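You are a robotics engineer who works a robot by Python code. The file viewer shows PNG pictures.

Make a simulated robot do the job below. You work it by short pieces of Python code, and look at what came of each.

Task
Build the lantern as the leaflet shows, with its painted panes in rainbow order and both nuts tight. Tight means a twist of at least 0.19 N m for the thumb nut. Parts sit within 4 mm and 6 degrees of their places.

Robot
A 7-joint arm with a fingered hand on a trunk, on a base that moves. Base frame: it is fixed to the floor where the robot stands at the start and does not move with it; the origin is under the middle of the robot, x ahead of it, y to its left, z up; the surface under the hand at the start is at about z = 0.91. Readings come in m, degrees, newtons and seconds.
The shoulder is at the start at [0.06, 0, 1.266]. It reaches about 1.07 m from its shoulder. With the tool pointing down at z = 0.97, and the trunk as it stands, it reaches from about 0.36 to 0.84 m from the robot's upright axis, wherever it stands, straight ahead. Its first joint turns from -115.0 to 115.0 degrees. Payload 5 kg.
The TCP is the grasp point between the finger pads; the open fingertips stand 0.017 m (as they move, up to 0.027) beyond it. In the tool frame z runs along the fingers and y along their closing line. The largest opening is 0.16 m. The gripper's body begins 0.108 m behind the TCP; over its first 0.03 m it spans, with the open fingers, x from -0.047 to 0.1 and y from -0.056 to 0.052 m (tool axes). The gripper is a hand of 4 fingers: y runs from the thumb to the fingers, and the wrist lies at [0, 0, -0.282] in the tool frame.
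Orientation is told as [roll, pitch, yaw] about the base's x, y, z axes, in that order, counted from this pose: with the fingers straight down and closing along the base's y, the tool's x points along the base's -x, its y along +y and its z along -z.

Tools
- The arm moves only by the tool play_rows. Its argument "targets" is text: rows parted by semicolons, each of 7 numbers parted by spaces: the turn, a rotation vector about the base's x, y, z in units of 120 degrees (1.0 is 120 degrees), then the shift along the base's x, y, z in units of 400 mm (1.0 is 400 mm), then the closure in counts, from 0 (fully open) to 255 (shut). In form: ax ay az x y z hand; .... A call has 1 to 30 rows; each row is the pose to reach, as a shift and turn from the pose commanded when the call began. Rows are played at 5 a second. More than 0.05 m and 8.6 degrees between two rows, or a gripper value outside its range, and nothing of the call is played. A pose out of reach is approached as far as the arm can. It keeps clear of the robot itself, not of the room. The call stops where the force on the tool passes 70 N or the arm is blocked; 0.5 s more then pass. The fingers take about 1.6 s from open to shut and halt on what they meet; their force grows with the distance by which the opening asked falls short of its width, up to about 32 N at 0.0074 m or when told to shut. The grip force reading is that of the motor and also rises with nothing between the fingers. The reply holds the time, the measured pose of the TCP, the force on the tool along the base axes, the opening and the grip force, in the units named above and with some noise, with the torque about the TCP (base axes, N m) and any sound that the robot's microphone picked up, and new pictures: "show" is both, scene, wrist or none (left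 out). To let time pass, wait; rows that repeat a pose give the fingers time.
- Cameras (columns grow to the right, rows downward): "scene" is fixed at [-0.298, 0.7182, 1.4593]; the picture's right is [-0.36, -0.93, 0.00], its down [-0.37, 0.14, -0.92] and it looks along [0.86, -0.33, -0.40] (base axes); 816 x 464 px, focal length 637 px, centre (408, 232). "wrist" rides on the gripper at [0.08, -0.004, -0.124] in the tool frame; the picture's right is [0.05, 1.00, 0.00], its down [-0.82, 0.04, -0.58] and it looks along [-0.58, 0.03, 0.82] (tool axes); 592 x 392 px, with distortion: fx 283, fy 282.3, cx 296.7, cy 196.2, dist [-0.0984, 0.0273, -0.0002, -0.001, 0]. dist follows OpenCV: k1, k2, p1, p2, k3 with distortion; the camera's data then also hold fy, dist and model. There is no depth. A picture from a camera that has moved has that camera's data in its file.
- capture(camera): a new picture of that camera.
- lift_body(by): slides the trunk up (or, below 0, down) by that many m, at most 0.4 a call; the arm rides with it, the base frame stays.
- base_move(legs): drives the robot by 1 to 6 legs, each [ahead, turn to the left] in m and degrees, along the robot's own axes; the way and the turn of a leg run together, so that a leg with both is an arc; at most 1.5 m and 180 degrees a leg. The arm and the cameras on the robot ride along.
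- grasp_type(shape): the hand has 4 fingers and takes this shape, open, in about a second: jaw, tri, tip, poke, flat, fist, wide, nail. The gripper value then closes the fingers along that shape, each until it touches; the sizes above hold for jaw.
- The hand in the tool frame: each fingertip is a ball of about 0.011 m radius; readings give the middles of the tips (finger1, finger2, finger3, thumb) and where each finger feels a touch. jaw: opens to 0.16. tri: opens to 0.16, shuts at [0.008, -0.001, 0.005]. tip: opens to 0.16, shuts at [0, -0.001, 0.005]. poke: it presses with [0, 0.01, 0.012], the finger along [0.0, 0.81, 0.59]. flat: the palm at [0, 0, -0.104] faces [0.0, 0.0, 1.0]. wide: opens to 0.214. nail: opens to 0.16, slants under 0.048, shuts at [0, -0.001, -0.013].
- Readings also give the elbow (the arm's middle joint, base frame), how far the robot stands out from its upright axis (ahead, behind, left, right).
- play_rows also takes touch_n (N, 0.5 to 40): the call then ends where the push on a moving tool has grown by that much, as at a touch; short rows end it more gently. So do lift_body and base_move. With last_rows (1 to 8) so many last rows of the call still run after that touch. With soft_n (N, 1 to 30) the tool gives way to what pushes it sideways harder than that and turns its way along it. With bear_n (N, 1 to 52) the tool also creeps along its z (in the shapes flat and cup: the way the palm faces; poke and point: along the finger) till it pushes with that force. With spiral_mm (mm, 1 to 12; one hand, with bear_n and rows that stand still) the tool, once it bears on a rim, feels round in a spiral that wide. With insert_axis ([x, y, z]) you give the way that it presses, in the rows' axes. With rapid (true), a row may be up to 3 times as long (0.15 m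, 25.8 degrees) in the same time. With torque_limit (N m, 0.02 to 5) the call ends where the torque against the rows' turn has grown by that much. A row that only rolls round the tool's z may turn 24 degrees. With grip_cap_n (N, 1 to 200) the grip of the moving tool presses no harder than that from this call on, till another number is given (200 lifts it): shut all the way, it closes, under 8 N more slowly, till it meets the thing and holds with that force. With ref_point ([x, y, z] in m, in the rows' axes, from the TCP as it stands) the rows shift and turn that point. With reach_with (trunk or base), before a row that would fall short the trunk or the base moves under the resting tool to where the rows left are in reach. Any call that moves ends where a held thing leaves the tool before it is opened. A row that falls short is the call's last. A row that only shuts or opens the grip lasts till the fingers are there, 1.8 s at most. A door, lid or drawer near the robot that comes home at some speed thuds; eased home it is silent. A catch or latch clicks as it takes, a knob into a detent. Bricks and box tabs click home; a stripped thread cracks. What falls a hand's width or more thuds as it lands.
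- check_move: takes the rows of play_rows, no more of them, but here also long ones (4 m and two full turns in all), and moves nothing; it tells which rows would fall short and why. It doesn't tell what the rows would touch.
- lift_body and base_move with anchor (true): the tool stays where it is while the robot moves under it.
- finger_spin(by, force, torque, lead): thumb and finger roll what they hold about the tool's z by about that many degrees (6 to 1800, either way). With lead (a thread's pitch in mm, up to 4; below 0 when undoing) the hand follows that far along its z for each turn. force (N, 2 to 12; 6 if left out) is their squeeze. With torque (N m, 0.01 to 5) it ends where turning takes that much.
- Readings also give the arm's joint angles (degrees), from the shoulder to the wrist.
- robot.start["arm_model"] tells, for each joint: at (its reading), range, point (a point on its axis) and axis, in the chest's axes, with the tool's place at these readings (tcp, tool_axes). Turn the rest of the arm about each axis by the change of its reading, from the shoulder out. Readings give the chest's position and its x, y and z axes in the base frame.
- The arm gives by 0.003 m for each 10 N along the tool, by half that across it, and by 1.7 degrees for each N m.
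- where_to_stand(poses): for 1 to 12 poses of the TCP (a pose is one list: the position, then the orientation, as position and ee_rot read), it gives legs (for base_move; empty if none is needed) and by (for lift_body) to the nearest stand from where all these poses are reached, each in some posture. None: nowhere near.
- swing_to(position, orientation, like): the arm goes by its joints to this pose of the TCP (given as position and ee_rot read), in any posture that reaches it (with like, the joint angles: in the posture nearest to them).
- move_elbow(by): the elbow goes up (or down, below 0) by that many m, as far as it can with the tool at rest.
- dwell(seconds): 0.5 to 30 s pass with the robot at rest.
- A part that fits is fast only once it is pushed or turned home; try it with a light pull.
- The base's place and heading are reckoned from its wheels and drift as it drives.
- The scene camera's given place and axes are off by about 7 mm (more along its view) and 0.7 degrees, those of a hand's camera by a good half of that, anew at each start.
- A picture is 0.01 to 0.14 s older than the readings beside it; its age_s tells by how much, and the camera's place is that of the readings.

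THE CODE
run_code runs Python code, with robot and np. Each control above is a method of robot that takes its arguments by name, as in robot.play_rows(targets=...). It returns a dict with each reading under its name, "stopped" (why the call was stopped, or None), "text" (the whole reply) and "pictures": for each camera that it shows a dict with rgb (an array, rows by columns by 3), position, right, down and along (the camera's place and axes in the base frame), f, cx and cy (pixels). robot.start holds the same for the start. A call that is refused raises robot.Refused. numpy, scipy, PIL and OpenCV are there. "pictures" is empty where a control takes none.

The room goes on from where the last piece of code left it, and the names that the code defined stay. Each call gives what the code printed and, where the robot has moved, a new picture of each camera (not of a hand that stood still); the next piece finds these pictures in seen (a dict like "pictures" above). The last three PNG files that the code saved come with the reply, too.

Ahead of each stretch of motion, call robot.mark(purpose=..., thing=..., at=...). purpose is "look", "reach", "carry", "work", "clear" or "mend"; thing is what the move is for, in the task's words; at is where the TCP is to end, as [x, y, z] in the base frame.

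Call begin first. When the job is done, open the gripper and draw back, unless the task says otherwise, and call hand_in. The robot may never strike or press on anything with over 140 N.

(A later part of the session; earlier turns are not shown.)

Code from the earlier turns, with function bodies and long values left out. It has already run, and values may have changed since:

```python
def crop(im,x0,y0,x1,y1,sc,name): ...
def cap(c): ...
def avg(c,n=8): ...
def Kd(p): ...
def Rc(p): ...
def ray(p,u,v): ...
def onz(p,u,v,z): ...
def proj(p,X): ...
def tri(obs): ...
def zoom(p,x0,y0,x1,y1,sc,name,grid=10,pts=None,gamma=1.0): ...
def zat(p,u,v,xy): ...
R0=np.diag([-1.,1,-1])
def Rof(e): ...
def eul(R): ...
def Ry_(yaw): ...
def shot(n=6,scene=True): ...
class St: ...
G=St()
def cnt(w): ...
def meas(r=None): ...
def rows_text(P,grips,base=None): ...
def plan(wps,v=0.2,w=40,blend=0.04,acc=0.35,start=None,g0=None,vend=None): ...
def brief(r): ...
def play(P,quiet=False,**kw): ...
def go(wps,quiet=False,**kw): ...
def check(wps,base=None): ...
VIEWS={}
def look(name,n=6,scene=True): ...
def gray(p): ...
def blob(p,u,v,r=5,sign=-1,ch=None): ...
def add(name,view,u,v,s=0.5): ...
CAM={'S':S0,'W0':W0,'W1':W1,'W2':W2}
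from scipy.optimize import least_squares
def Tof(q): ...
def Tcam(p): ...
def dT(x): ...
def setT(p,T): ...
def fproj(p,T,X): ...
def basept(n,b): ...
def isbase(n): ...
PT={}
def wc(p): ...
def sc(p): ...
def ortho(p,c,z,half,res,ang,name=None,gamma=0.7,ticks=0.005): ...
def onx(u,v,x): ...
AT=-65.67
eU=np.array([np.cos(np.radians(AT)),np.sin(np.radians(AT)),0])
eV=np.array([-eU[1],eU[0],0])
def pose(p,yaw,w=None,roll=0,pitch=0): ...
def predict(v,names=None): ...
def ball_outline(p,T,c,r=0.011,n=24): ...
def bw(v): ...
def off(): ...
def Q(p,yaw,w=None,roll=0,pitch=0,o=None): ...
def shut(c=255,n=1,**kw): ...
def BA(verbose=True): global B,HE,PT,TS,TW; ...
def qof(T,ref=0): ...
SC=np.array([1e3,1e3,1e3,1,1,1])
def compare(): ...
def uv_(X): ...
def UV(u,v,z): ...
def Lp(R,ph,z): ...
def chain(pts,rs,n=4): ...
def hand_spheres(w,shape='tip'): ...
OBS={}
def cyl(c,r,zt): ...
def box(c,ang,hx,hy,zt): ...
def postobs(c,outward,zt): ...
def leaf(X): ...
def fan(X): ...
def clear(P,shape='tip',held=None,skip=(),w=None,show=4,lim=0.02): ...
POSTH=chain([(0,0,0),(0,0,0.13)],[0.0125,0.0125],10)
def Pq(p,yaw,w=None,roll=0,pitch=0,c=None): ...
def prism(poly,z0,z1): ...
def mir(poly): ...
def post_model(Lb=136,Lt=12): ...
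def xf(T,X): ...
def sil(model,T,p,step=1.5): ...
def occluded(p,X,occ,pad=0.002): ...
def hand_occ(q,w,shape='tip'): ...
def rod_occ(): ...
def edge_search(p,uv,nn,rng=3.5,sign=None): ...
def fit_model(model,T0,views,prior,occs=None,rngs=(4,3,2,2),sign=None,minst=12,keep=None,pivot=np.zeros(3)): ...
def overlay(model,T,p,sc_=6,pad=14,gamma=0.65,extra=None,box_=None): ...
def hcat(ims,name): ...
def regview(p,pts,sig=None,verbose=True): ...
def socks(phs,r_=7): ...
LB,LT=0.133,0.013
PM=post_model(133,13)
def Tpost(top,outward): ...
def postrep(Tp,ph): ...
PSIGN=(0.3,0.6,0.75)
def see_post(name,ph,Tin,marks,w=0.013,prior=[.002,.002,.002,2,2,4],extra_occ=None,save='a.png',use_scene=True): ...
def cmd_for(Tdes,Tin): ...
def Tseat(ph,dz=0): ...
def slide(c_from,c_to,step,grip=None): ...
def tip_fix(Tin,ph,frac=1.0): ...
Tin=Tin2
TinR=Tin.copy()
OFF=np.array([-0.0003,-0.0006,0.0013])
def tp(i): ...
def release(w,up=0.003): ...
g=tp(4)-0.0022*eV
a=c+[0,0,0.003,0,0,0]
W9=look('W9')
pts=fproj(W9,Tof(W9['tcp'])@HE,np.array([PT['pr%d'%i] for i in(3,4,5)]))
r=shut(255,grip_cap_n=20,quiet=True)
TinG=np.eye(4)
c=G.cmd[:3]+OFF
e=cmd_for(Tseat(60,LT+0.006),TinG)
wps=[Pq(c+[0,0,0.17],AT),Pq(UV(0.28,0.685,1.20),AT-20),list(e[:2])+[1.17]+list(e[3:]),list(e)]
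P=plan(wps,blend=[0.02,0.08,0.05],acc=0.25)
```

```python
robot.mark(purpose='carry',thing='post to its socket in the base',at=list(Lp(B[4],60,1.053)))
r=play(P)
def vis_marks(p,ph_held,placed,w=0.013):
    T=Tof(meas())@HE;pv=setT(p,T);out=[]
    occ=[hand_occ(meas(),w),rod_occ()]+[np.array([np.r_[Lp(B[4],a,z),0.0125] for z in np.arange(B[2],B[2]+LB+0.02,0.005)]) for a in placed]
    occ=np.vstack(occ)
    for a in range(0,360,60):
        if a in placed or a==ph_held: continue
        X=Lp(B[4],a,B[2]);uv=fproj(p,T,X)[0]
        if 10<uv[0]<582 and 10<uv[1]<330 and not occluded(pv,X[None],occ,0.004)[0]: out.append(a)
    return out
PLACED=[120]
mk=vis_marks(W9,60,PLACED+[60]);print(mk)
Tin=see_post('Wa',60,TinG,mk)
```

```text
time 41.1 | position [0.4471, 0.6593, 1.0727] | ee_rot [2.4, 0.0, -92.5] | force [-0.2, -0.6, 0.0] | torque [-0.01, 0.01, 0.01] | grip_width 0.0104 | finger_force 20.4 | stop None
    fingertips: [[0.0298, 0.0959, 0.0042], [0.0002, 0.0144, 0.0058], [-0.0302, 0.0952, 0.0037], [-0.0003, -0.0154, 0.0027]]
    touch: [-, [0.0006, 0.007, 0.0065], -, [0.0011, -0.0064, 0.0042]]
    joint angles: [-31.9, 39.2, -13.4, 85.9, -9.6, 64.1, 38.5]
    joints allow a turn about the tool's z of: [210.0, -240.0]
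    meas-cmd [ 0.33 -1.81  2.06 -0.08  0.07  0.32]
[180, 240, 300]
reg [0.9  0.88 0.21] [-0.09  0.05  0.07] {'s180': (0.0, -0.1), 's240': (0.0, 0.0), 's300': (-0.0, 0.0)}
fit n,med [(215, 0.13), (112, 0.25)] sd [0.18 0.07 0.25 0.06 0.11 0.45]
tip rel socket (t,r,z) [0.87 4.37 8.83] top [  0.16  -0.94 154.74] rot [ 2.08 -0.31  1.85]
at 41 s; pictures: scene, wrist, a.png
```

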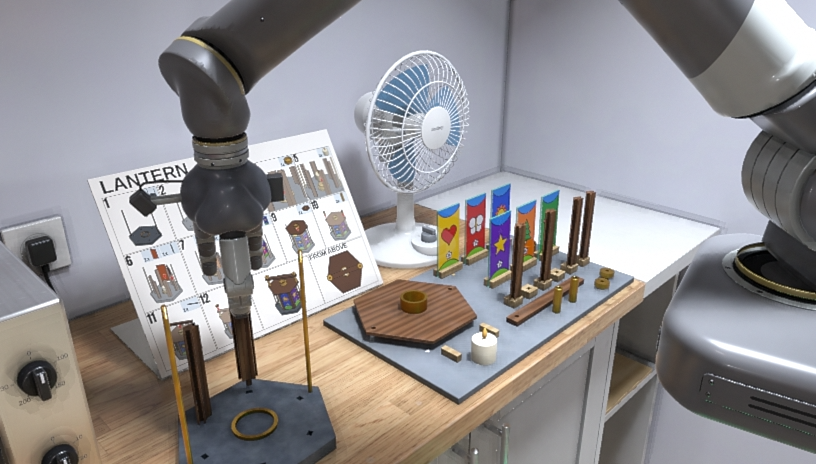

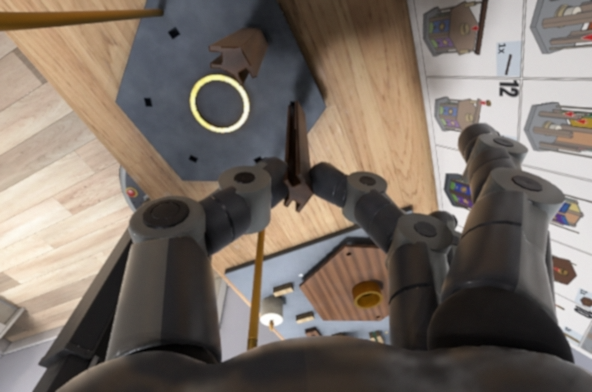

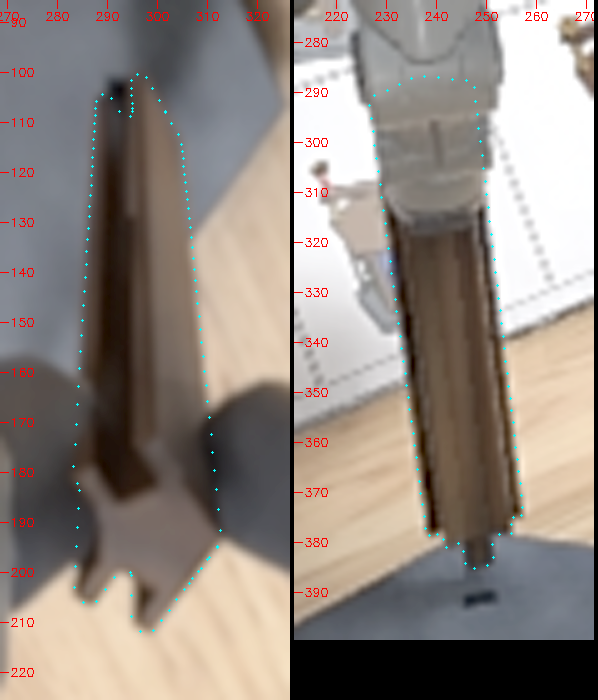

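```python
def insert_post(name,ph,Tin,mk,w=0.013,tol=0.0015,**kw):
    r=go([cmd_for(Tseat(ph,LT+0.003),Tin)],v=0.05,w=15,quiet=True)
    Tin=see_post(name,ph,Tin,mk,w,**kw)
    d,h=tip_fix(Tin,ph,0.85)
    if np.linalg.norm(d)>tol or h<0.0012: print('not inserted',d,h);return Tin,False
    return Tin,push_post(name,ph,Tin,mk,w,**kw)
def push_post(name,ph,Tin,mk,w=0.013,**kw):
    d,h=tip_fix(Tin,ph,0.85)
    a=G.cmd+d-[0,0,0.0008,0,0,0];b=a-[0,0,h-0.0008+LT+0.004,0,0,0];zs=G.true[2]-h-LT
    r=play([list(a)+[255]]+slide(a,b,0.0018),touch_n=6,quiet=True);print('seat z',round(zs,4),'now',r['position'],r['force'],r['stopped'])
    if r['stopped']: G.cmd=meas()-G.o-[0,0,max(0,r['force'][2])*0.0003,0,0,0]
    T2=see_post(name+'s',ph,Tin,mk,w,**kw)
    return abs((Tof(G.true)@T2)[2,3]-B[2])<0.002
Tin,ok=insert_post('Wb',60,Tin,mk);print(ok)
```

```text
reg [1.43 0.02 0.94] [-0.07  0.1   0.07] {'s180': (-0.0, 0.1), 's240': (0.1, -0.1), 's300': (-0.0, -0.0)}
fit n,med [(224, 0.15), (114, 0.26)] sd [0.18 0.07 0.27 0.08 0.12 0.48]
tip rel socket (t,r,z) [-0.89  0.71  2.43] top [-2.6000e-01  3.0000e-02  1.4843e+02] rot [0.27 0.25 0.14]
seat z 1.0511 now [0.4466, 0.6595, 1.0636] [-0.9, -0.5, 1.7] stopped in row 5: the force on the tool changed by as much as was asked; the commanded pose now lies on the row's line, as far along as the tool got
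reg [1.24 0.22 0.1 ] [-0.04  0.06  0.04] {'s180': (-0.0, -0.0), 's240': (0.0, -0.0), 's300': (0.0, 0.0)}
fit n,med [(210, 0.15), (113, 0.27)] sd [0.18 0.07 0.26 0.08 0.12 0.5 ]
tip rel socket (t,r,z) [-1.35 -2.08  0.13] top [ -0.49  -1.64 146.13] rot [-0.17  0.34  0.33]
False
at 43 s; pictures: scene, wrist, a.png
```

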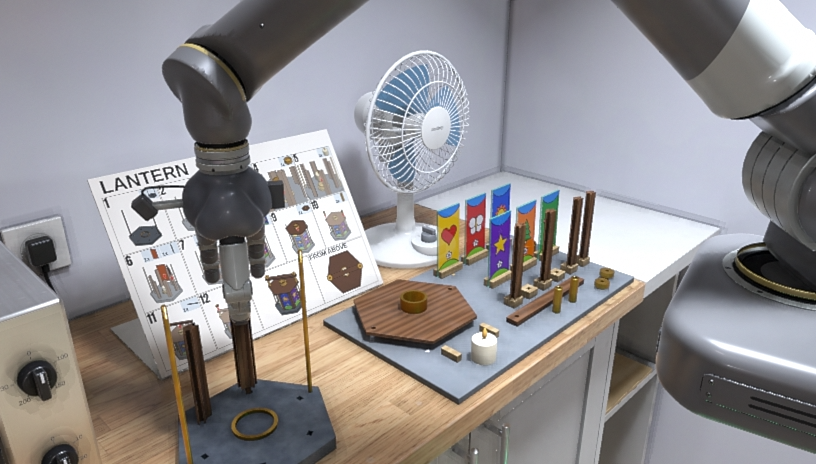

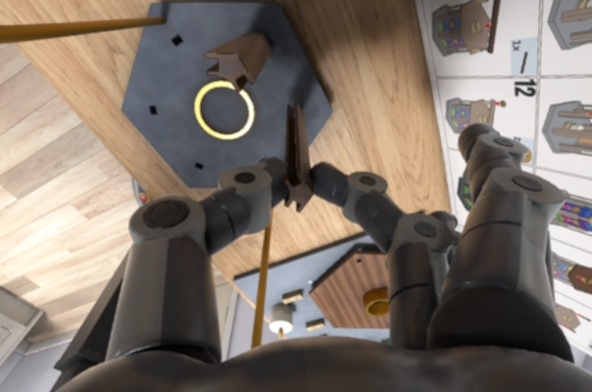

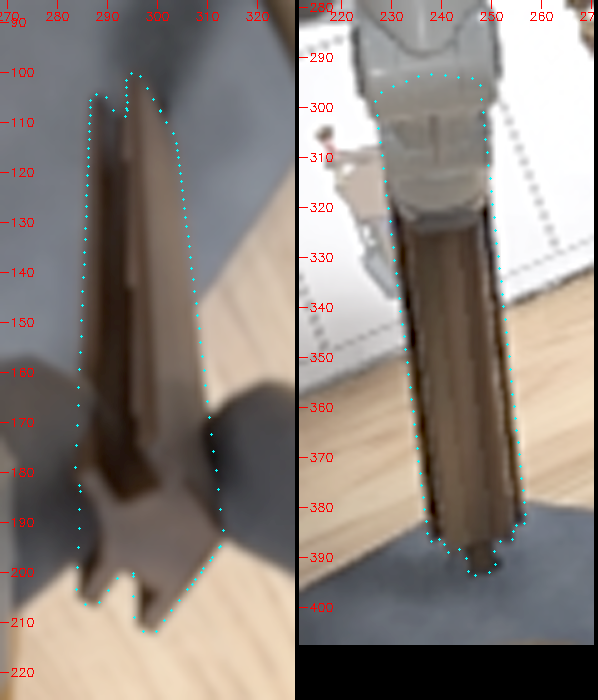

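```python
for k,p in VIEWS.items():
    if 'true' in p: print(k,'cmd',(p['cmd']*SC).round(1),'true-cmd',((p['true']-p['cmd'])*SC).round(2),'read-true',((p['tcp']-p['true'])*SC).round(2))
for Q_,kw,r_ in G.log[-4:]: print(r_['joint angles'],r_['chest position'],r_['elbow'],r_['trunk travel left (down, up)'],r_['robot x, y, heading'])
print(G.log[-1][0][:6,:3])
```

```text
W6 cmd [ 417.   724.  1088.7    0.     0.   -32.6] true-cmd [ 1.18  0.97 -0.04  0.11 -0.01 -0.12] read-true [-0.24 -0.13 -0.26 -0.01  0.01 -0.03]
W7 cmd [ 4.1370e+02  7.2120e+02  1.0686e+03  2.4000e+00  4.0000e-01 -3.2600e+01] true-cmd [ 0.82  0.29  0.84  0.32  0.03 -0.02] read-true [-0.45 -0.4  -0.33 -0.1   0.08 -0.08]
W8 cmd [ 4.1440e+02  7.2130e+02  1.0502e+03  2.4000e+00  4.0000e-01 -3.2600e+01] true-cmd [ 0.38 -0.36  2.28  0.43  0.21  0.05] read-true [ 1.44 -0.64  0.42 -0.01  0.01 -0.14]
Wa cmd [ 4.4680e+02  6.6110e+02  1.0706e+03  2.5000e+00 -1.0000e-01 -9.2800e+01] true-cmd [ 1.26 -0.95  1.89  0.01  0.12  0.25] read-true [-0.92 -0.86  0.18 -0.09 -0.05  0.07]
Wb cmd [ 4.4750e+02  6.6130e+02  1.0649e+03  4.0000e-01  2.0000e-01 -9.4700e+01] true-cmd [ 1.34 -0.45  1.66  0.28  0.3   0.3 ] read-true [-0.13 -1.43  0.93 -0.07 -0.1   0.07]
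Wbs cmd [ 4.4530e+02  6.5990e+02  1.0614e+03  4.0000e-01  3.0000e-01 -9.4600e+01] true-cmd [1.65 0.78 2.08 0.32 0.36 0.26] read-true [-0.31 -1.22  0.09 -0.04 -0.06  0.04]
[18.1, 25.1, -28.0, 115.8, 4.1, 50.4, -57.9] [0.0694, 0.0944, 1.2662] [0.3094, 0.1747, 1.6028] [-0.875, 0.115] [0.0675, 0.0921, 36.5]
[-31.9, 39.2, -13.4, 85.9, -9.6, 64.1, 38.5] [0.0693, 0.0946, 1.2658] [0.2261, 0.3798, 1.5418] [-0.875, 0.115] [0.0674, 0.0921, 36.5]
[-30.6, 39.9, -12.8, 85.6, -7.8, 64.3, 38.6] [0.0693, 0.0946, 1.2658] [0.2338, 0.3813, 1.5386] [-0.875, 0.115] [0.0674, 0.0921, 36.5]
[-30.7, 40.0, -12.8, 85.8, -7.7, 63.9, 38.8] [0.0691, 0.0945, 1.2658] [0.2302, 0.381, 1.5368] [-0.875, 0.115] [0.0674, 0.0921, 36.5]
[[0.44685957 0.66055222 1.06411139]
 [0.44685957 0.66055222 1.06241757]
 [0.44685957 0.66055222 1.06072375]
 [0.44685957 0.66055222 1.05902993]
 [0.44685957 0.66055222 1.05733611]
 [0.44685957 0.66055222 1.05564229]]
at 43 s; pictures: none, as the robot has not moved
```

```python
robot.mark(purpose='mend',thing='post to its socket in the base',at=list(Lp(B[4],60,1.051)))
Tin=see_post('Wbs',60,Tin,mk)
d,h=tip_fix(Tin,60,1.0)
a=G.cmd+[0,0,0.003,0,0,0]
r=play([list(a)+[255],list(a+d*0.8)+[255]],quiet=True)
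Tin=see_post('Wc',60,Tin,mk);print((G.o*SC).round(2),r['force'])
```

```text
reg [1.24 0.22 0.1 ] [-0.04  0.06  0.04] {'s180': (-0.0, -0.0), 's240': (0.0, -0.0), 's300': (0.0, 0.0)}
fit n,med [(220, 0.16), (113, 0.27)] sd [0.18 0.07 0.26 0.08 0.12 0.5 ]
tip rel socket (t,r,z) [-1.36 -2.08  0.12] top [ -0.48  -1.64 146.12] rot [-0.17  0.34  0.33]
reg [0.99 1.38 0.32] [-0.11  0.1  -0.04] {'s180': (-0.0, -0.1), 's240': (0.0, 0.0), 's300': (0.1, -0.0)}
fit n,med [(229, 0.15), (114, 0.28)] sd [0.19 0.07 0.28 0.08 0.12 0.48]
tip rel socket (t,r,z) [ 0.07 -0.5   2.16] top [  0.75   0.17 148.15] rot [-0.26  0.27  0.23]
[1.78 0.9  1.57 0.29 0.2  0.24] [-0.3, 0.5, 0.3]
at 44 s; pictures: scene, wrist, a.png
```

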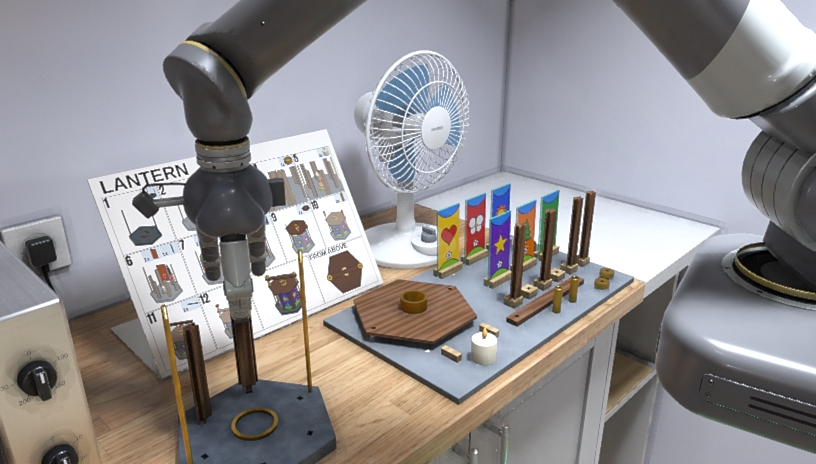

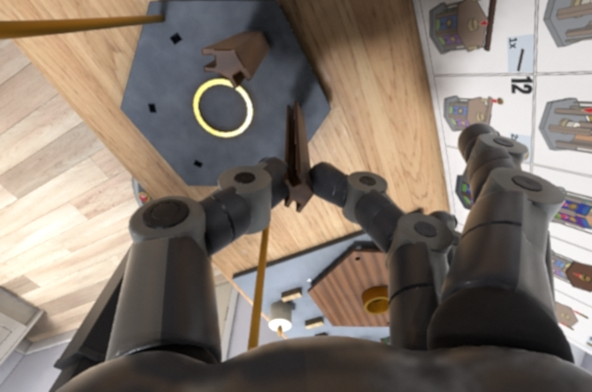

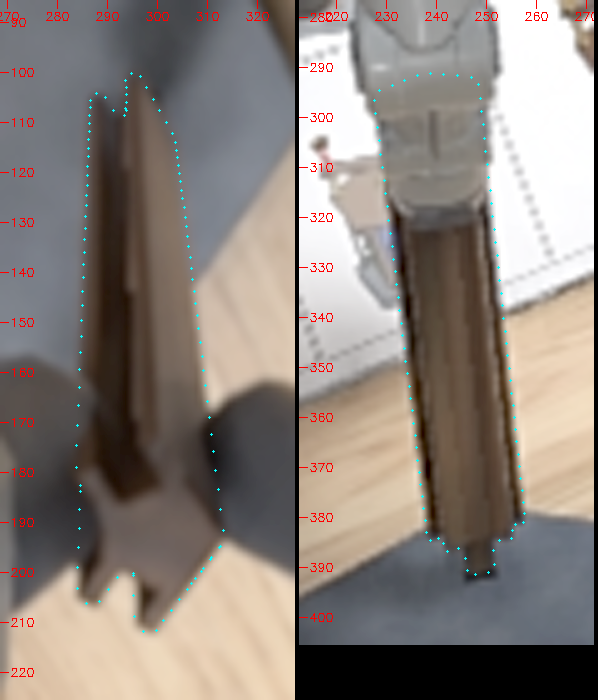

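```python
def push_post(name,ph,Tin,mk,w=0.013,**kw):
    d,h=tip_fix(Tin,ph,0.8);zs=G.true[2]-h-LT
    a=G.cmd+d-[0,0,h+0.002,0,0,0]
    r=play([list(G.cmd+d-[0,0,min(h-0.001,0.0012),0,0,0])+[255],list(a)+[255]],quiet=True);print('entry force',r['force'])
    if r['force'][2]<2.5:
        r=play(slide(a,a-[0,0,LT-0.002+0.003,0,0,0],0.002),touch_n=7,quiet=True);print('seat z',round(zs,4),'now',r['position'],r['force'],r['stopped'])
    T2=see_post(name+'s',ph,Tin,mk,w,**kw);print((G.o*SC).round(2))
    return abs((Tof(G.true)@T2)[2,3]-B[2])<0.002
robot.mark(purpose='carry',thing='post to its socket in the base',at=list(Lp(B[4],60,1.051)))
ok=push_post('Wd',60,Tin,mk);print(ok)
```

```text
entry force [0.3, -0.4, 0.5]
seat z 1.0508 now [0.4493, 0.6597, 1.0511] [-0.3, 0.8, 5.8] None
reg [0.43 0.08 0.54] [-0.05  0.09 -0.03] {'s180': (-0.1, 0.0), 's240': (0.0, -0.0), 's300': (0.0, -0.1)}
fit n,med [(214, 0.12), (102, 0.28)] sd [0.2  0.07 0.28 0.08 0.14 0.49]
tip rel socket (t,r,z) [ -0.6    0.46 -13.16] top [  0.41   0.9  132.83] rot [-0.17  0.4   0.74]
[2.14 1.3  4.29 0.32 0.29 0.23]
True
at 47 s; pictures: scene, wrist, a.png
```

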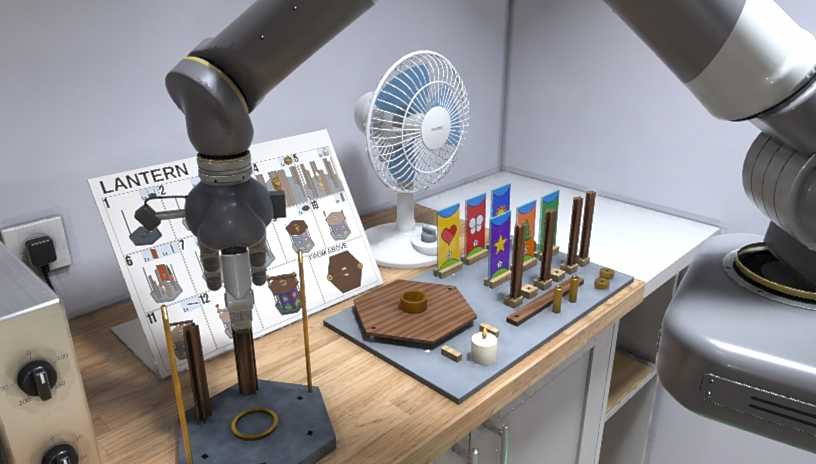

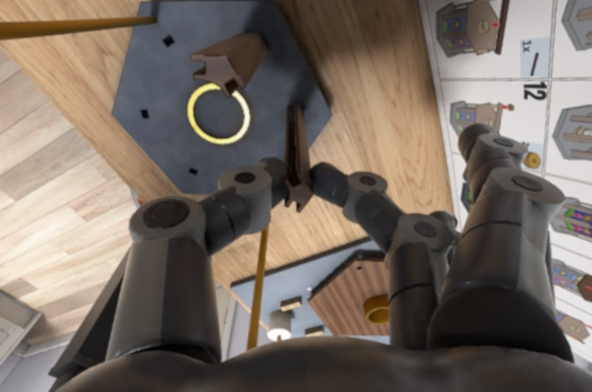

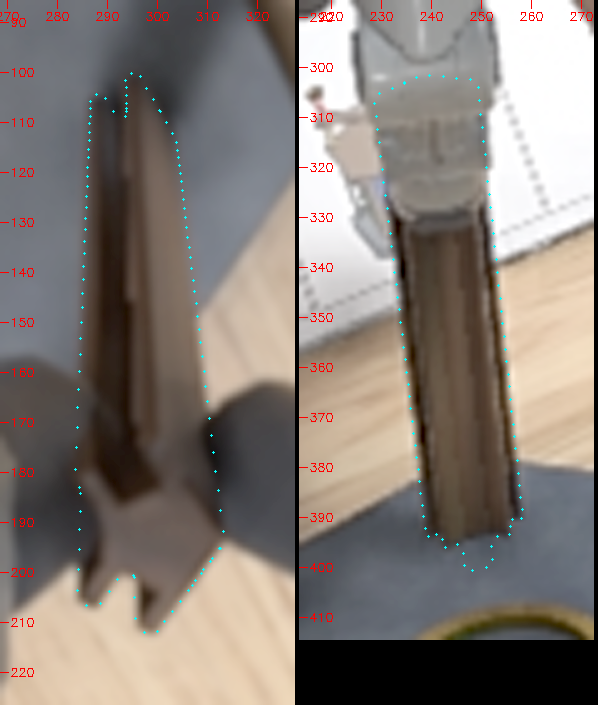

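```python
PLACED=[120,60];OBS['p60']=postobs(Lp(B[4],60,0),B[3]+60,B[2]+LB)
def rebase(o=(0.0006,0,0.001,0.15,0.15,0.1)):
    """put my book-keeping of the commanded pose back near the seen pose"""
    G.cmd=G.cmd+np.r_[G.o[:2]-np.array(o[:2]),0,0,0,0];G.o=np.r_[o[:2],G.o[2:]]
rebase((0.0005,0.0005))
OFF=np.array([-0.0008,-0.0003,0.001])
g=tp(1)-0.00085*eV+0.001*eU;g[2]=1.0585
c=G.cmd.copy();a=c+[0,0,0.003,0,0,0]
wps=[list(a[:2])+[1.175,0,0,a[5],cnt(0.034)],Pq(UV(0.25,0.64,1.18),AT+20),Pq([g[0],g[1],1.13],AT+90),Pq(g,AT+90,0.042)]
P=plan(wps,blend=[0.04,0.08,0.04],start=a,g0=cnt(0.034));clear(P,show=8)
robot.mark(purpose='clear',thing='post',at=[c[0],c[1],1.17])
r=play([list(a)+[255],list(a)+[cnt(0.034)]],quiet=True)
robot.mark(purpose='reach',thing='post',at=list(g))
r=play(P)
We=look('We')
Tt=Tpost(tp(1),AT+90)
def see_rack_post(p,i,w):
    q=p['tcp'];wv=wc(p);occ=hand_occ(q,w)
    T_=fit_model(PM,Tpost(tp(i),AT+90),[wv],[.002,.002,.0002,.05,.05,.3],occ,sign=PSIGN,pivot=np.array([0,0,LB]),keep=lambda i,s:s[:,2]>0.06)
    Ti=np.linalg.inv(Tof(q))@T_;print('top in tool',(xf(Ti,np.array([0,0,LB]))*1e3).round(1))
    hcat([overlay(PM,T_,wv,4,pad=30)],'a.png');return Ti
TinT=see_rack_post(We,1,0.042)
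```

```text
clear(22 rows): ['f2-tp1 6.9@20', 'f2-p60 9.9@0', 'thumb-p60 10.0@0', 'thumb-tp1 10.1@20', 'thumb-tp3 17.8@21']
time 53.2 | position [0.5403, 0.2032, 1.0599] | ee_rot [0.0, 0.4, 24.5] | force [0.1, 0.1, 0.5] | torque [-0.03, 0.02, 0.03] | grip_width 0.041 | finger_force 0.1 | stop None
    fingertips: [[0.0306, 0.125, -0.0155], [-0.0001, 0.0317, 0.0053], [-0.03, 0.1241, -0.0152], [-0.0004, -0.0331, 0.0041]]
    joint angles: [17.8, 17.6, -9.8, 123.9, -7.4, 45.5, -120.4]
    joints allow a turn about the tool's z of: [360.0, -90.0]
    meas-cmd [ 0.17 -2.21  2.4   0.    0.4   0.17]
fit n,med [(105, 0.2)] sd [0.09 0.46 0.64 0.05 0.05 0.38]
top in tool [-6.8  4.9  2.8]
at 53 s; pictures: scene, wrist, a.png
```

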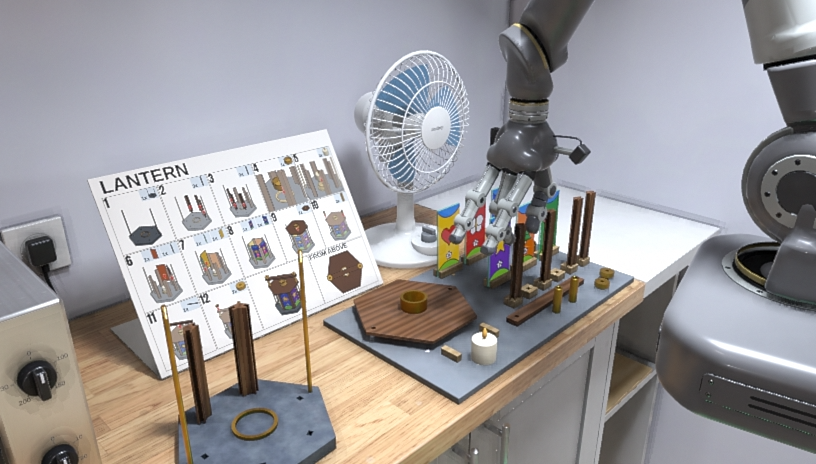

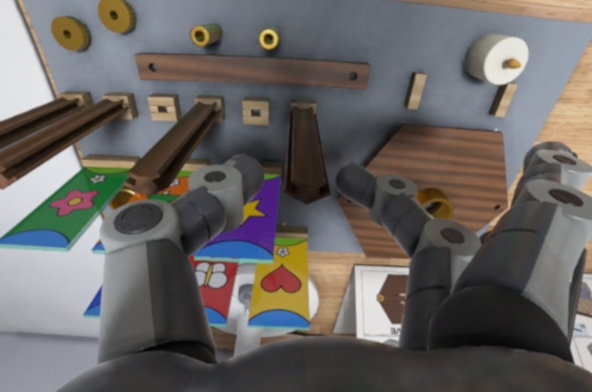

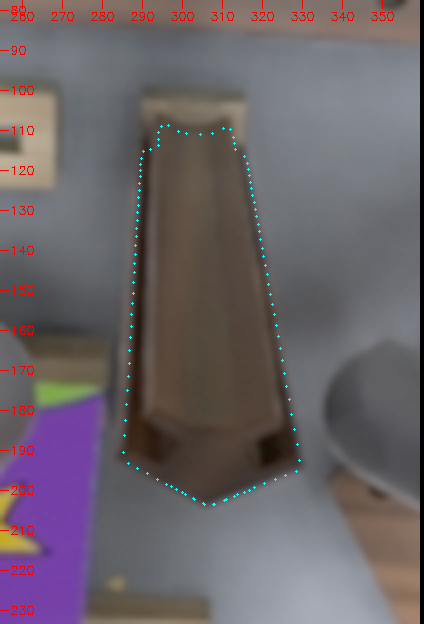

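```python
def fit_model(model,T0,views,prior,occs=None,rngs=(4,3,2,2),sign=None,minst=12,keep=None,pivot=np.zeros(3),quiet=False):
    sg=np.array(prior,float)*[1,1,1,np.pi/180,np.pi/180,np.pi/180];x=np.zeros(6)
    Pv=np.eye(4);Pv[:3,3]=pivot;Pi=np.linalg.inv(Pv)
    Tx=lambda x:T0@Pv@dT(x)@Pi
    for rng in rngs:
        data=[]
        for i,p in enumerate(views):
            s_=sil(model,Tx(x),p);H_,W_=p['rgb'].shape[:2]
            ok=(s_[:,3]>4)&(s_[:,3]<W_-5)&(s_[:,4]>4)&(s_[:,4]<H_-5)
            if occs is not None: ok&=~occluded(p,xf(Tx(x),s_[:,:3]),occs[i] if isinstance(occs,list) else occs)
            if keep is not None: ok&=keep(i,s_)
            s_=s_[ok]
            if len(s_)==0: continue
            o,st=edge_search(p,s_[:,3:5],s_[:,5:7],rng,sign);k=st>minst
            if k.any(): data.append((p,Tcam(p),s_[k,:3],s_[k,3:5]+o[k,None]*s_[k,5:7],s_[k,5:7],np.minimum(st[k]/40,1)))
        def rob(e): return np.sign(e)*np.sqrt(np.log1p((e/0.7)**2))*0.7
        def res(x): return np.concatenate([x/sg]+[rob(((fproj(p,Tc,xf(Tx(x),X))-e)*n_).sum(1))*w/0.9 for p,Tc,X,e,n_,w in data])
        s=least_squares(res,x,x_scale=sg);x=s.x
    sd=np.sqrt(np.diag(np.linalg.inv(s.jac.T@s.jac)))
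    info=[(len(d[2]),float(np.median(np.abs(((fproj(d[0],d[1],xf(Tx(x),d[2]))-d[3])*d[4]).sum(1))).round(2))) for d in data]
    if not quiet: print('fit n,med',info,'sd',(sd*[1e3,1e3,1e3,57.3,57.3,57.3]).round(2))
    return Tx(x)
SIGP=np.array([9e-4]*3+[1.6e-3]*3)
wv=regview(We,{k:(PT[k],5) for k in('bhL','bhR','n1','n2','lhL','sp1')})
print(((We['true']-We['cmd'])*SC).round(2))
def see_rack_post(p,i,w,wv):
    q=p['true'];occ=hand_occ(q,w)
    T_=fit_model(PM,Tpost(tp(i),AT+90),[wv],[.002,.002,.0001,.1,.1,.5],occ,sign=PSIGN,pivot=np.array([0,0,LB]))
    Ti=np.linalg.inv(Tof(q))@T_;print('top in tool',(xf(Ti,np.array([0,0,LB]))*1e3).round(1),'moved',((xf(T_,np.array([0,0,LB]))-tp(i))*1e3).round(1))
    hcat([overlay(PM,T_,wv,4,pad=30)],'a.png');return Ti
TinT=see_rack_post(We,1,0.042,wv)
```

```text
reg [ 1.45 -1.18  0.82] [0.01 0.05 0.13] {'bhL': (-0.4, -0.4), 'bhR': (0.1, -0.1), 'n1': (-0.2, -0.2), 'n2': (0.0, 0.1), 'lhL': (0.0, 0.1), 'sp1': (0.2, 0.8)}
[-0.66 -3.89  1.59 -0.01  0.45  0.04]
fit n,med [(183, 0.29)] sd [0.11 0.12 0.1  0.08 0.07 0.45]
top in tool [-2.4  4.1 -3.3] moved [ 0.3 -0.1 -0. ]
at 53 s; pictures: a.png
```

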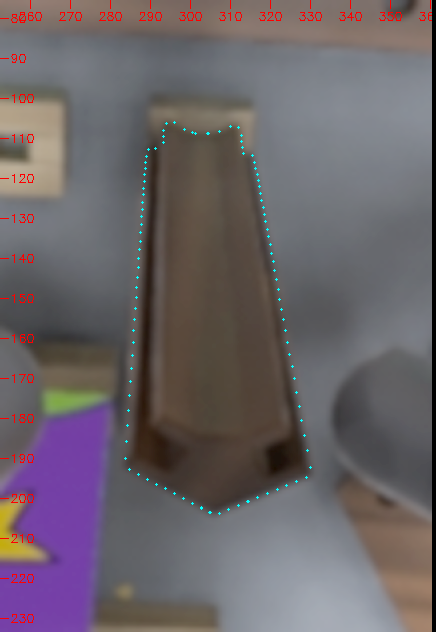

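```python
def toolshift(d):
    return G.cmd+np.r_[Rof(G.cmd[3:])@np.array(d),0,0,0]
top=xf(TinT,np.array([0,0,LB]));a=toolshift(top-np.array([-0.00085,0.001,-0.0038]))
r=play([list(a)+[cnt(0.036)],list(a)+[255]],grip_cap_n=20)
Wf=look('Wf');wv=regview(Wf,{k:(PT[k],5) for k in('bhL','bhR','n1','n2','lhL','sp1')})
occ=hand_occ(Wf['true'],0.025)
T_=fit_model(PM,Tpost(tp(1),AT+90),[wv],[.002,.002,.0001,1.5,1.5,4],occ,sign=PSIGN,pivot=np.array([0,0,LB]))
TinT=np.linalg.inv(Tof(Wf['true']))@T_;print((xf(TinT,np.array([[0,0,LB],[0,0,-LT]]))*1e3).round(1),eul(T_[:3,:3]@R0))
hcat([overlay(PM,T_,wv,5,pad=30)],'a.png')
```

```text
time 55.0 | position [0.5432, 0.2089, 1.0599] | ee_rot [-0.1, 0.0, 24.4] | force [5.2, 3.0, 0.7] | torque [-0.02, 0.01, 0.0] | grip_width 0.0145 | finger_force 0.1 | stop None
    fingertips: [[0.0305, 0.1042, 0.0014], [-0.0003, 0.0045, -0.0002], [-0.0302, 0.1086, -0.0017], [-0.0006, -0.0136, 0.0009]]
    joint angles: [17.3, 17.8, -9.6, 123.6, -7.3, 45.4, -119.8]
    joints allow a turn about the tool's z of: [360.0, -90.0]
    meas-cmd [ 2.94  0.02  2.9  -0.1   0.    0.07]
reg [ 2.86 -0.91  0.41] [ 0.02  0.08 -0.18] {'bhL': (-0.6, 0.1), 'bhR': (0.2, 0.0), 'n1': (-0.0, -0.1), 'n2': (-0.0, -0.2), 'lhL': (7.5, -6.3), 'sp1': (-0.0, 1.3)}
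fit n,med [(115, 0.15)] sd [0.19 0.78 0.1  0.45 0.13 2.24]
[[  6.6  -1.5  -2.9]
 [  2.1   0.5 143. ]] [  1.67889717   0.67883763 -65.92083253]
at 55 s; pictures: scene, wrist, a.png
```

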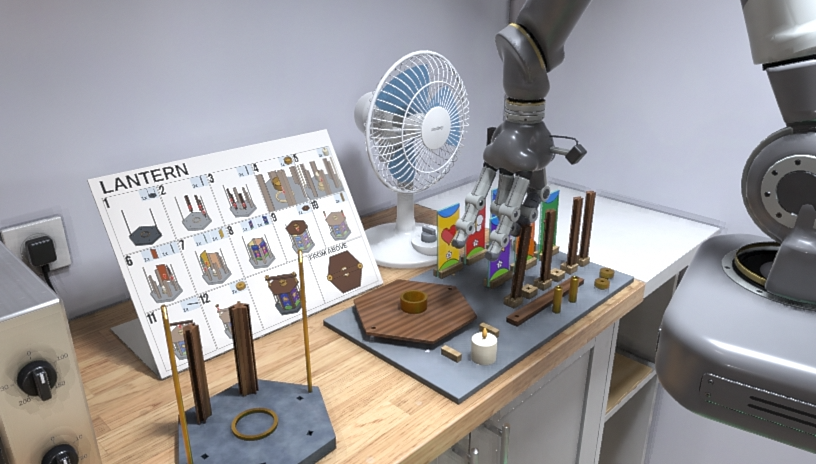

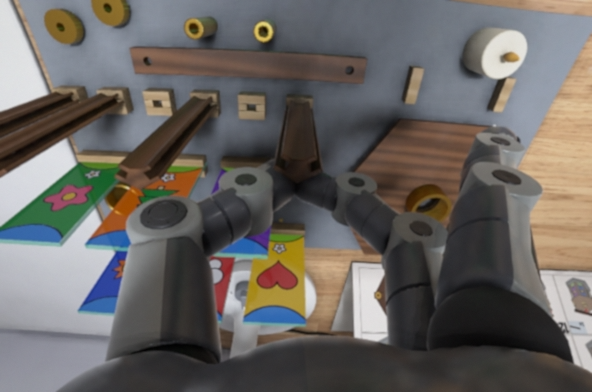

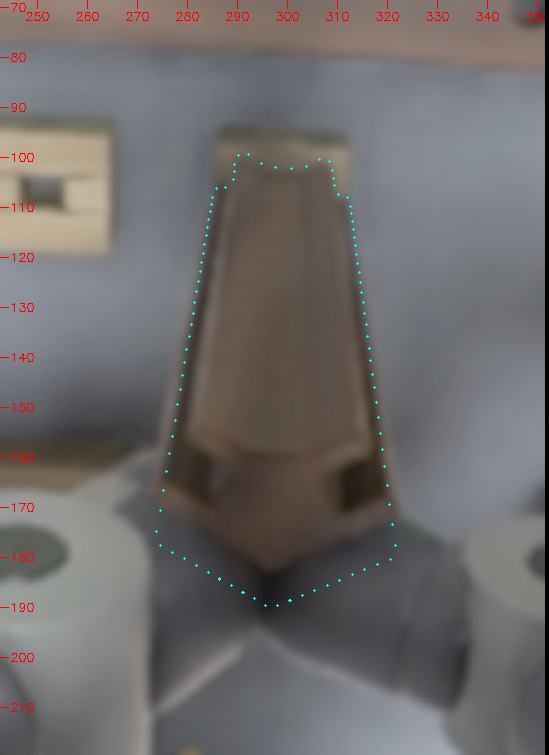

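```python
OBL=27
def obl_tcp(axis,outward,sgn=1):
    """TCP for the slantwise pinch; axis = tenon axis at the top"""
    er=np.array([np.cos(np.radians(outward)),np.sin(np.radians(outward)),0]);a=np.radians(outward+sgn*OBL);ey=np.array([np.cos(a),np.sin(a),0])
    return np.array(axis)-0.018*er+0.0163*ey
g=obl_tcp(tp(1),AT+90);g[2]=1.0585
OFF=np.array([0.0,-0.002,0.0015])
robot.mark(purpose='mend',thing='post',at=list(g))
c=G.cmd.copy()
r=play([list(c)+[cnt(0.042)]],quiet=True);print(r['force'])
wps=[list(c+[0,0,0.03,0,0,0])+[cnt(0.042)],Pq(g+[0,0,0.028],AT+OBL,0.04,roll=4)]
r=go(wps,blend=0.01)
Wg=look('Wg');print(predict.__name__)
CAM['tmp']=Wg;pr=predict('tmp');del CAM['tmp']
zoom(Wg,150,0,450,260,4,'a.png',10,gamma=0.6,pts=list(pr.values()));print({k:pr[k] for k in pr if k in('bhL','bhR','n1','n2','lhL','lhR','sp1','sp2','pr1')})
```

```text
[0.2, -0.6, 0.0]
time 59.4 | position [0.533, 0.2139, 1.0857] | ee_rot [4.0, 0.2, -38.5] | force [-0.5, 0.1, -1.0] | torque [-0.02, 0.01, -0.02] | grip_width 0.0403 | finger_force 0.1 | stop None
    fingertips: [[0.0293, 0.1224, -0.0118], [0.0004, 0.031, 0.0073], [-0.0307, 0.1248, -0.0149], [-0.0004, -0.0324, 0.0038]]
    joint angles: [9.8, 12.9, -18.6, 126.2, -0.9, 45.8, -63.2]
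    joints allow a turn about the tool's z of: [350.0, -120.0]
    meas-cmd [-0.48  0.22  0.7   0.    0.2   0.17]
predict
{'lhR': array([389.1, 108.5]), 'bhL': array([271.8,  54.7]), 'bhR': array([203.8, 194.6]), 'n1': array([165. , 196.5]), 'n2': array([166.9, 225.7]), 'sp1': array([206.8, 118.6]), 'sp2': array([188.6, 161.5]), 'pr1': array([301.9, 184.5])}
at 59 s; pictures: scene, wrist, a.png
```

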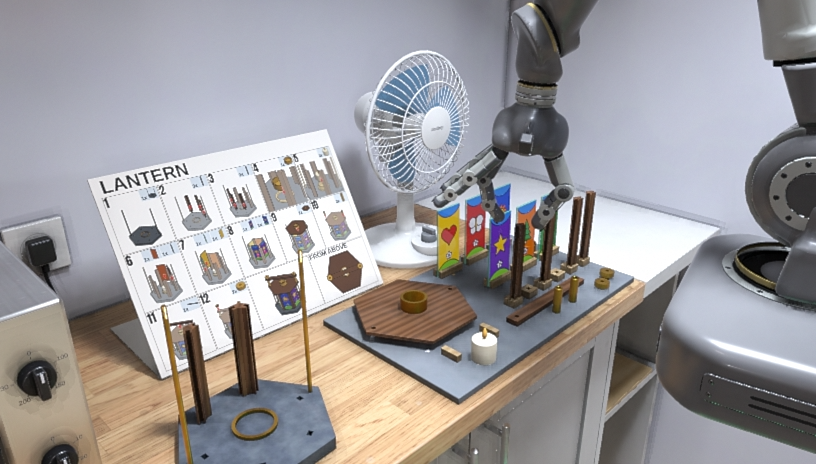

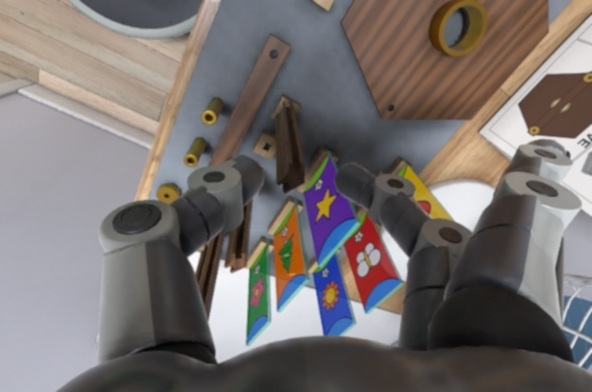

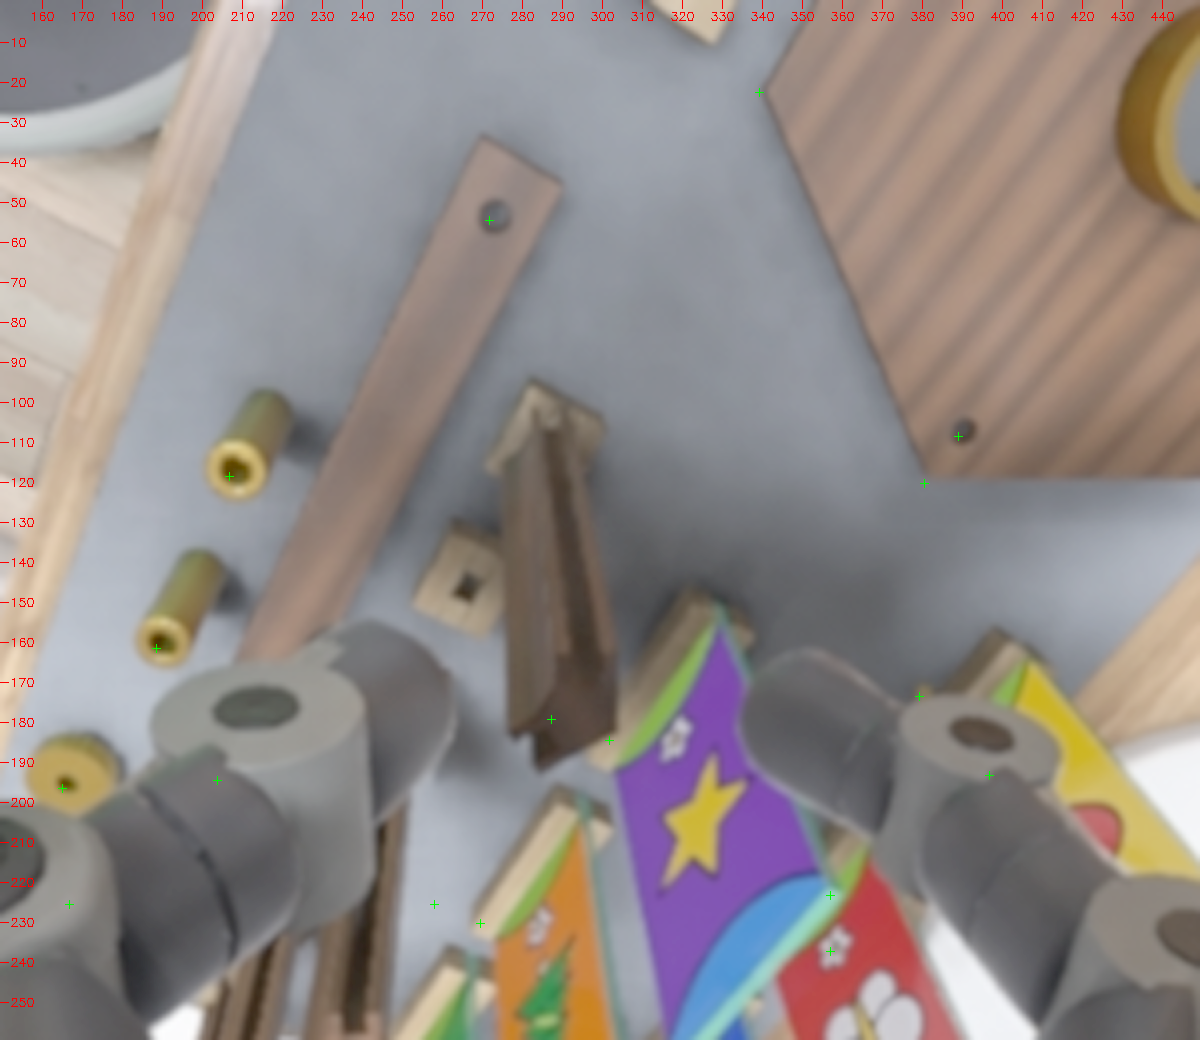

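```python
def obl_tcp(axis,outward,sgn=1):
    er=np.array([np.cos(np.radians(outward)),np.sin(np.radians(outward)),0]);a=np.radians(outward+sgn*OBL);ey=np.array([np.cos(a),np.sin(a),0])
    return np.array(axis)-0.0172*er+0.0155*ey
TM={k:(PT[k],5) for k in('bhL','n1','lhR','sp1','sp2')}
wv=regview(Wg,TM);G.true=Wg['true'];G.o=G.true-G.cmd;print((G.o*SC).round(2))
Ti=see_rack_post(Wg,1,0.04,wv)
axis=xf(Tof(G.true)@Ti,np.array([0,0,LB]))
g=obl_tcp(axis,AT+90);g[2]=1.0585
a=np.r_[g,4,0,AT+OBL]-G.o*[1,1,1,0,0,0]
robot.mark(purpose='reach',thing='post',at=list(g))
r=go([list(a)+[cnt(0.034)]],v=0.07,quiet=True)
Wh=look('Wh');wv=regview(Wh,TM);G.true=Wh['true'];G.o=G.true-G.cmd;print('err',((G.true[:3]-g)*1e3).round(1))
if np.linalg.norm((G.true[:3]-g)[:2])<0.0015:
    r=shut(255,grip_cap_n=18)
    Wh=look('Wh2');wv=regview(Wh,TM);occ=hand_occ(Wh['true'],0.012)
    T_=fit_model(PM,Tpost(tp(1),AT+90),[wv],[.002,.002,.0001,1.5,1.5,4],occ,sign=PSIGN,pivot=np.array([0,0,LB]))
    TinO=np.linalg.inv(Tof(Wh['true']))@T_;print((xf(TinO,np.array([[0,0,LB],[0,0,-LT]]))*1e3).round(1),eul(T_[:3,:3]@R0))
    hcat([overlay(PM,T_,wv,5,pad=30)],'a.png')
```

```text
reg [-0.93 -1.01 -0.63] [ 0.11 -0.   -0.02] {'bhL': (0.3, -0.5), 'n1': (-0.0, -0.0), 'lhR': (-0.3, -0.0), 'sp1': (-0.0, 0.2), 'sp2': (-0.0, 0.1)}
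[-0.41 -1.18  1.25 -0.11  0.19  0.19]
fit n,med [(106, 0.16)] sd [0.17 0.11 0.1  0.08 0.09 0.45]
top in tool [-9.1 -2.2 23.7] moved [0. 0. 0.]
reg [-1.31 -1.47  0.46] [ 0.02  0.08 -0.13] {'bhL': (0.4, -0.5), 'n1': (1.9, -0.2), 'lhR': (-0.4, -0.1), 'sp1': (-0.1, 0.5), 'sp2': (-0.1, 0.5)}
err [ 0.6 -0.  -0.3]
time 62.5 | position [0.5342, 0.2135, 1.0589] | ee_rot [3.9, 0.1, -38.4] | force [0.2, -0.9, 0.4] | torque [-0.01, 0.0, -0.02] | grip_width 0.0073 | finger_force 17.5 | stop None
    mean force: [-0.07, 0.0, 0.08]
    fingertips: [[0.03, 0.1112, -0.0038], [0.0001, 0.013, 0.0053], [-0.0296, 0.111, -0.0048], [-0.0001, -0.0153, 0.0027]]
    touch: [-, [-0.0012, 0.0049, 0.0049], -, [-0.0001, -0.0057, 0.0038]]
    joint angles: [11.0, 16.2, -17.6, 127.0, 2.6, 41.3, -64.4]
    joints allow a turn about the tool's z of: [350.0, -160.0]
    meas-cmd [ 0.04  0.91  1.65 -0.1   0.1   0.27]
reg [-1.32 -1.55  0.46] [-0.    0.09 -0.03] {'bhL': (0.6, -0.8), 'n1': (3.0, -1.7), 'lhR': (-0.3, -0.0), 'sp1': (-0.1, 0.4), 'sp2': (-0.1, 0.4)}
fit n,med [(89, 0.14)] sd [0.18 0.12 0.1  0.15 0.24 1.05]
[[ -9.8   1.5  -4. ]
 [ -8.2 -10.7 141.5]] [ -1.1386776    0.35904291 -64.51771571]
at 62 s; pictures: scene, wrist, a.png
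```

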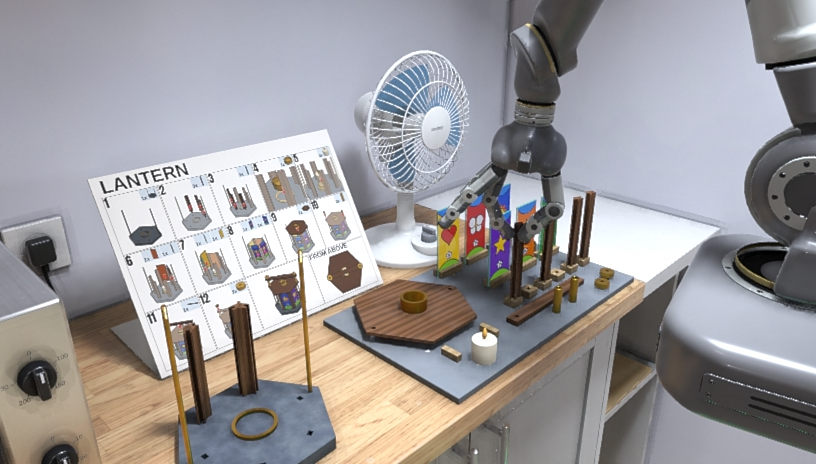

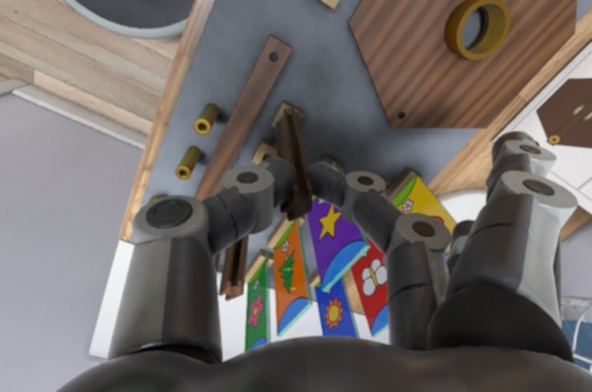

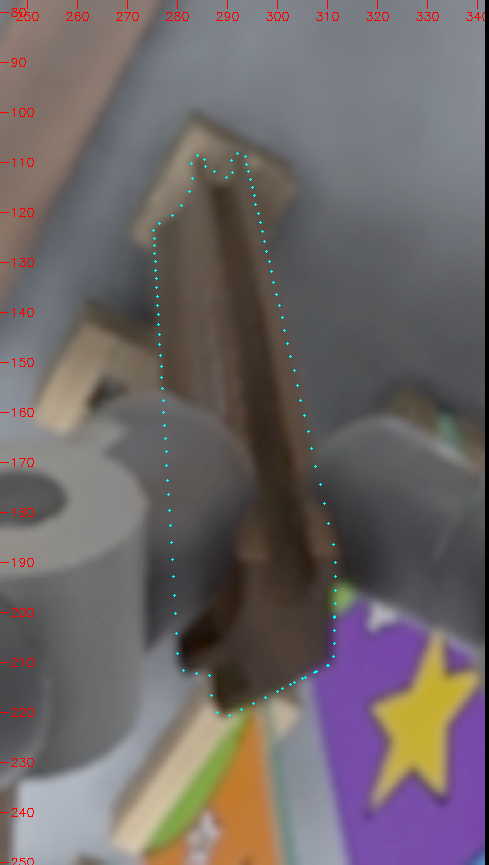

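```python
del OBS['tp1']
def held_post(Tin): return [np.r_[xf(Tin,np.array([x,-0.001,z])),0.0075] for z in np.linspace(0,LB,14) for x in(-0.0055,0.0055)]
G.o=np.r_[0.0008,0.0,0.001,0.15,0.15,0.1];OFF=G.o[:3].copy()
e=cmd_for(Tseat(0,LT+0.010),TinO);er0=(Lp(1,0,0)-Lp(0,0,0))
e1=e.copy();e1[:3]-=0.004*er0;print(e1)
c=G.cmd[:3]+OFF
wps=[Pq(c+[0,0,0.10],AT+OBL,roll=4),Pq(UV(0.30,0.55,1.18),e[5]+15,roll=4),list(Lp(0.05,-40,1.18))+list(e[3:]),list(e1[:2]-0.006*er0[:2])+[1.17]+list(e[3:]),list(e1)]
P=plan(wps,blend=[0.04,0.06,0.03,0.02],acc=0.25);clear(P,held=held_post(TinO),w=0.008,show=8)
clear([list(cmd_for(Tseat(0,0),TinO))+[255]],held=held_post(TinO),w=0.008,show=8)
clear([list(cmd_for(Tseat(0,0),TinO))+[255]],w=0.03,show=8)
```

```text
[   0.41316349    0.612451      1.07472118    4.61764302   -0.78453483
 -126.50245894]
clear(22 rows): ['f2-rod0 5.3@21', 'held-counter 12.0@0', 'held-rod0 13.2@21']
clear(1 rows): ['held-counter 2.0@0', 'f2-rod0 3.7@0', 'held-rod0 9.4@0', 'f3-rod0 14.8@0']
clear(1 rows): ['f2-rod0 5.9@0', 'f3-rod0 14.8@0']
at 62 s; pictures: none, as the robot has not moved
```

```python
robot.mark(purpose='carry',thing='post to its socket in the base',at=list(e[:2])+[1.052])
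r=play(P)
mk=vis_marks(Wh,0,PLACED+[0],0.008);print(mk)
def placed_occ(l): return np.array([np.r_[Lp(B[4],a,z),0.0125] for a in l for z in np.arange(B[2],B[2]+LB,0.005)])
Tin=see_post('Wi',0,TinO,mk,0.008,extra_occ=placed_occ(PLACED))
```

```text
time 67.3 | position [0.4126, 0.6121, 1.0761] | ee_rot [4.4, -0.6, -126.3] | force [0.5, 0.1, -0.3] | torque [0.0, -0.01, -0.01] | grip_width 0.0073 | finger_force 17.6 | stop None
    fingertips: [[0.0308, 0.094, 0.0038], [0.0001, 0.013, 0.0053], [-0.0292, 0.0949, 0.0045], [0.0005, -0.014, 0.0028]]
    touch: [-, [-0.0018, 0.005, 0.0045], -, [0.0003, -0.0048, 0.0034]]
    joint angles: [-24.6, 32.1, -0.7, 96.7, -21.5, 61.3, 83.2]
    joints allow a turn about the tool's z of: [190.0, -280.0]
    meas-cmd [-0.56 -0.35  1.38 -0.22  0.18  0.2 ]
[180, 240, 300]
reg [1.12 1.54 0.12] [-0.02  0.03 -0.01] {'s180': (-0.1, -0.0), 's240': (0.1, -0.0), 's300': (0.1, -0.0)}
fit n,med [(143, 0.1), (122, 0.15)] sd [0.2  0.14 0.28 0.1  0.14 0.56]
tip rel socket (t,r,z) [-1.04 -4.81 11.65] top [ -1.02  -3.74 157.65] rot [-0.42  0.01  0.39]
at 67 s; pictures: scene, wrist, a.png
```

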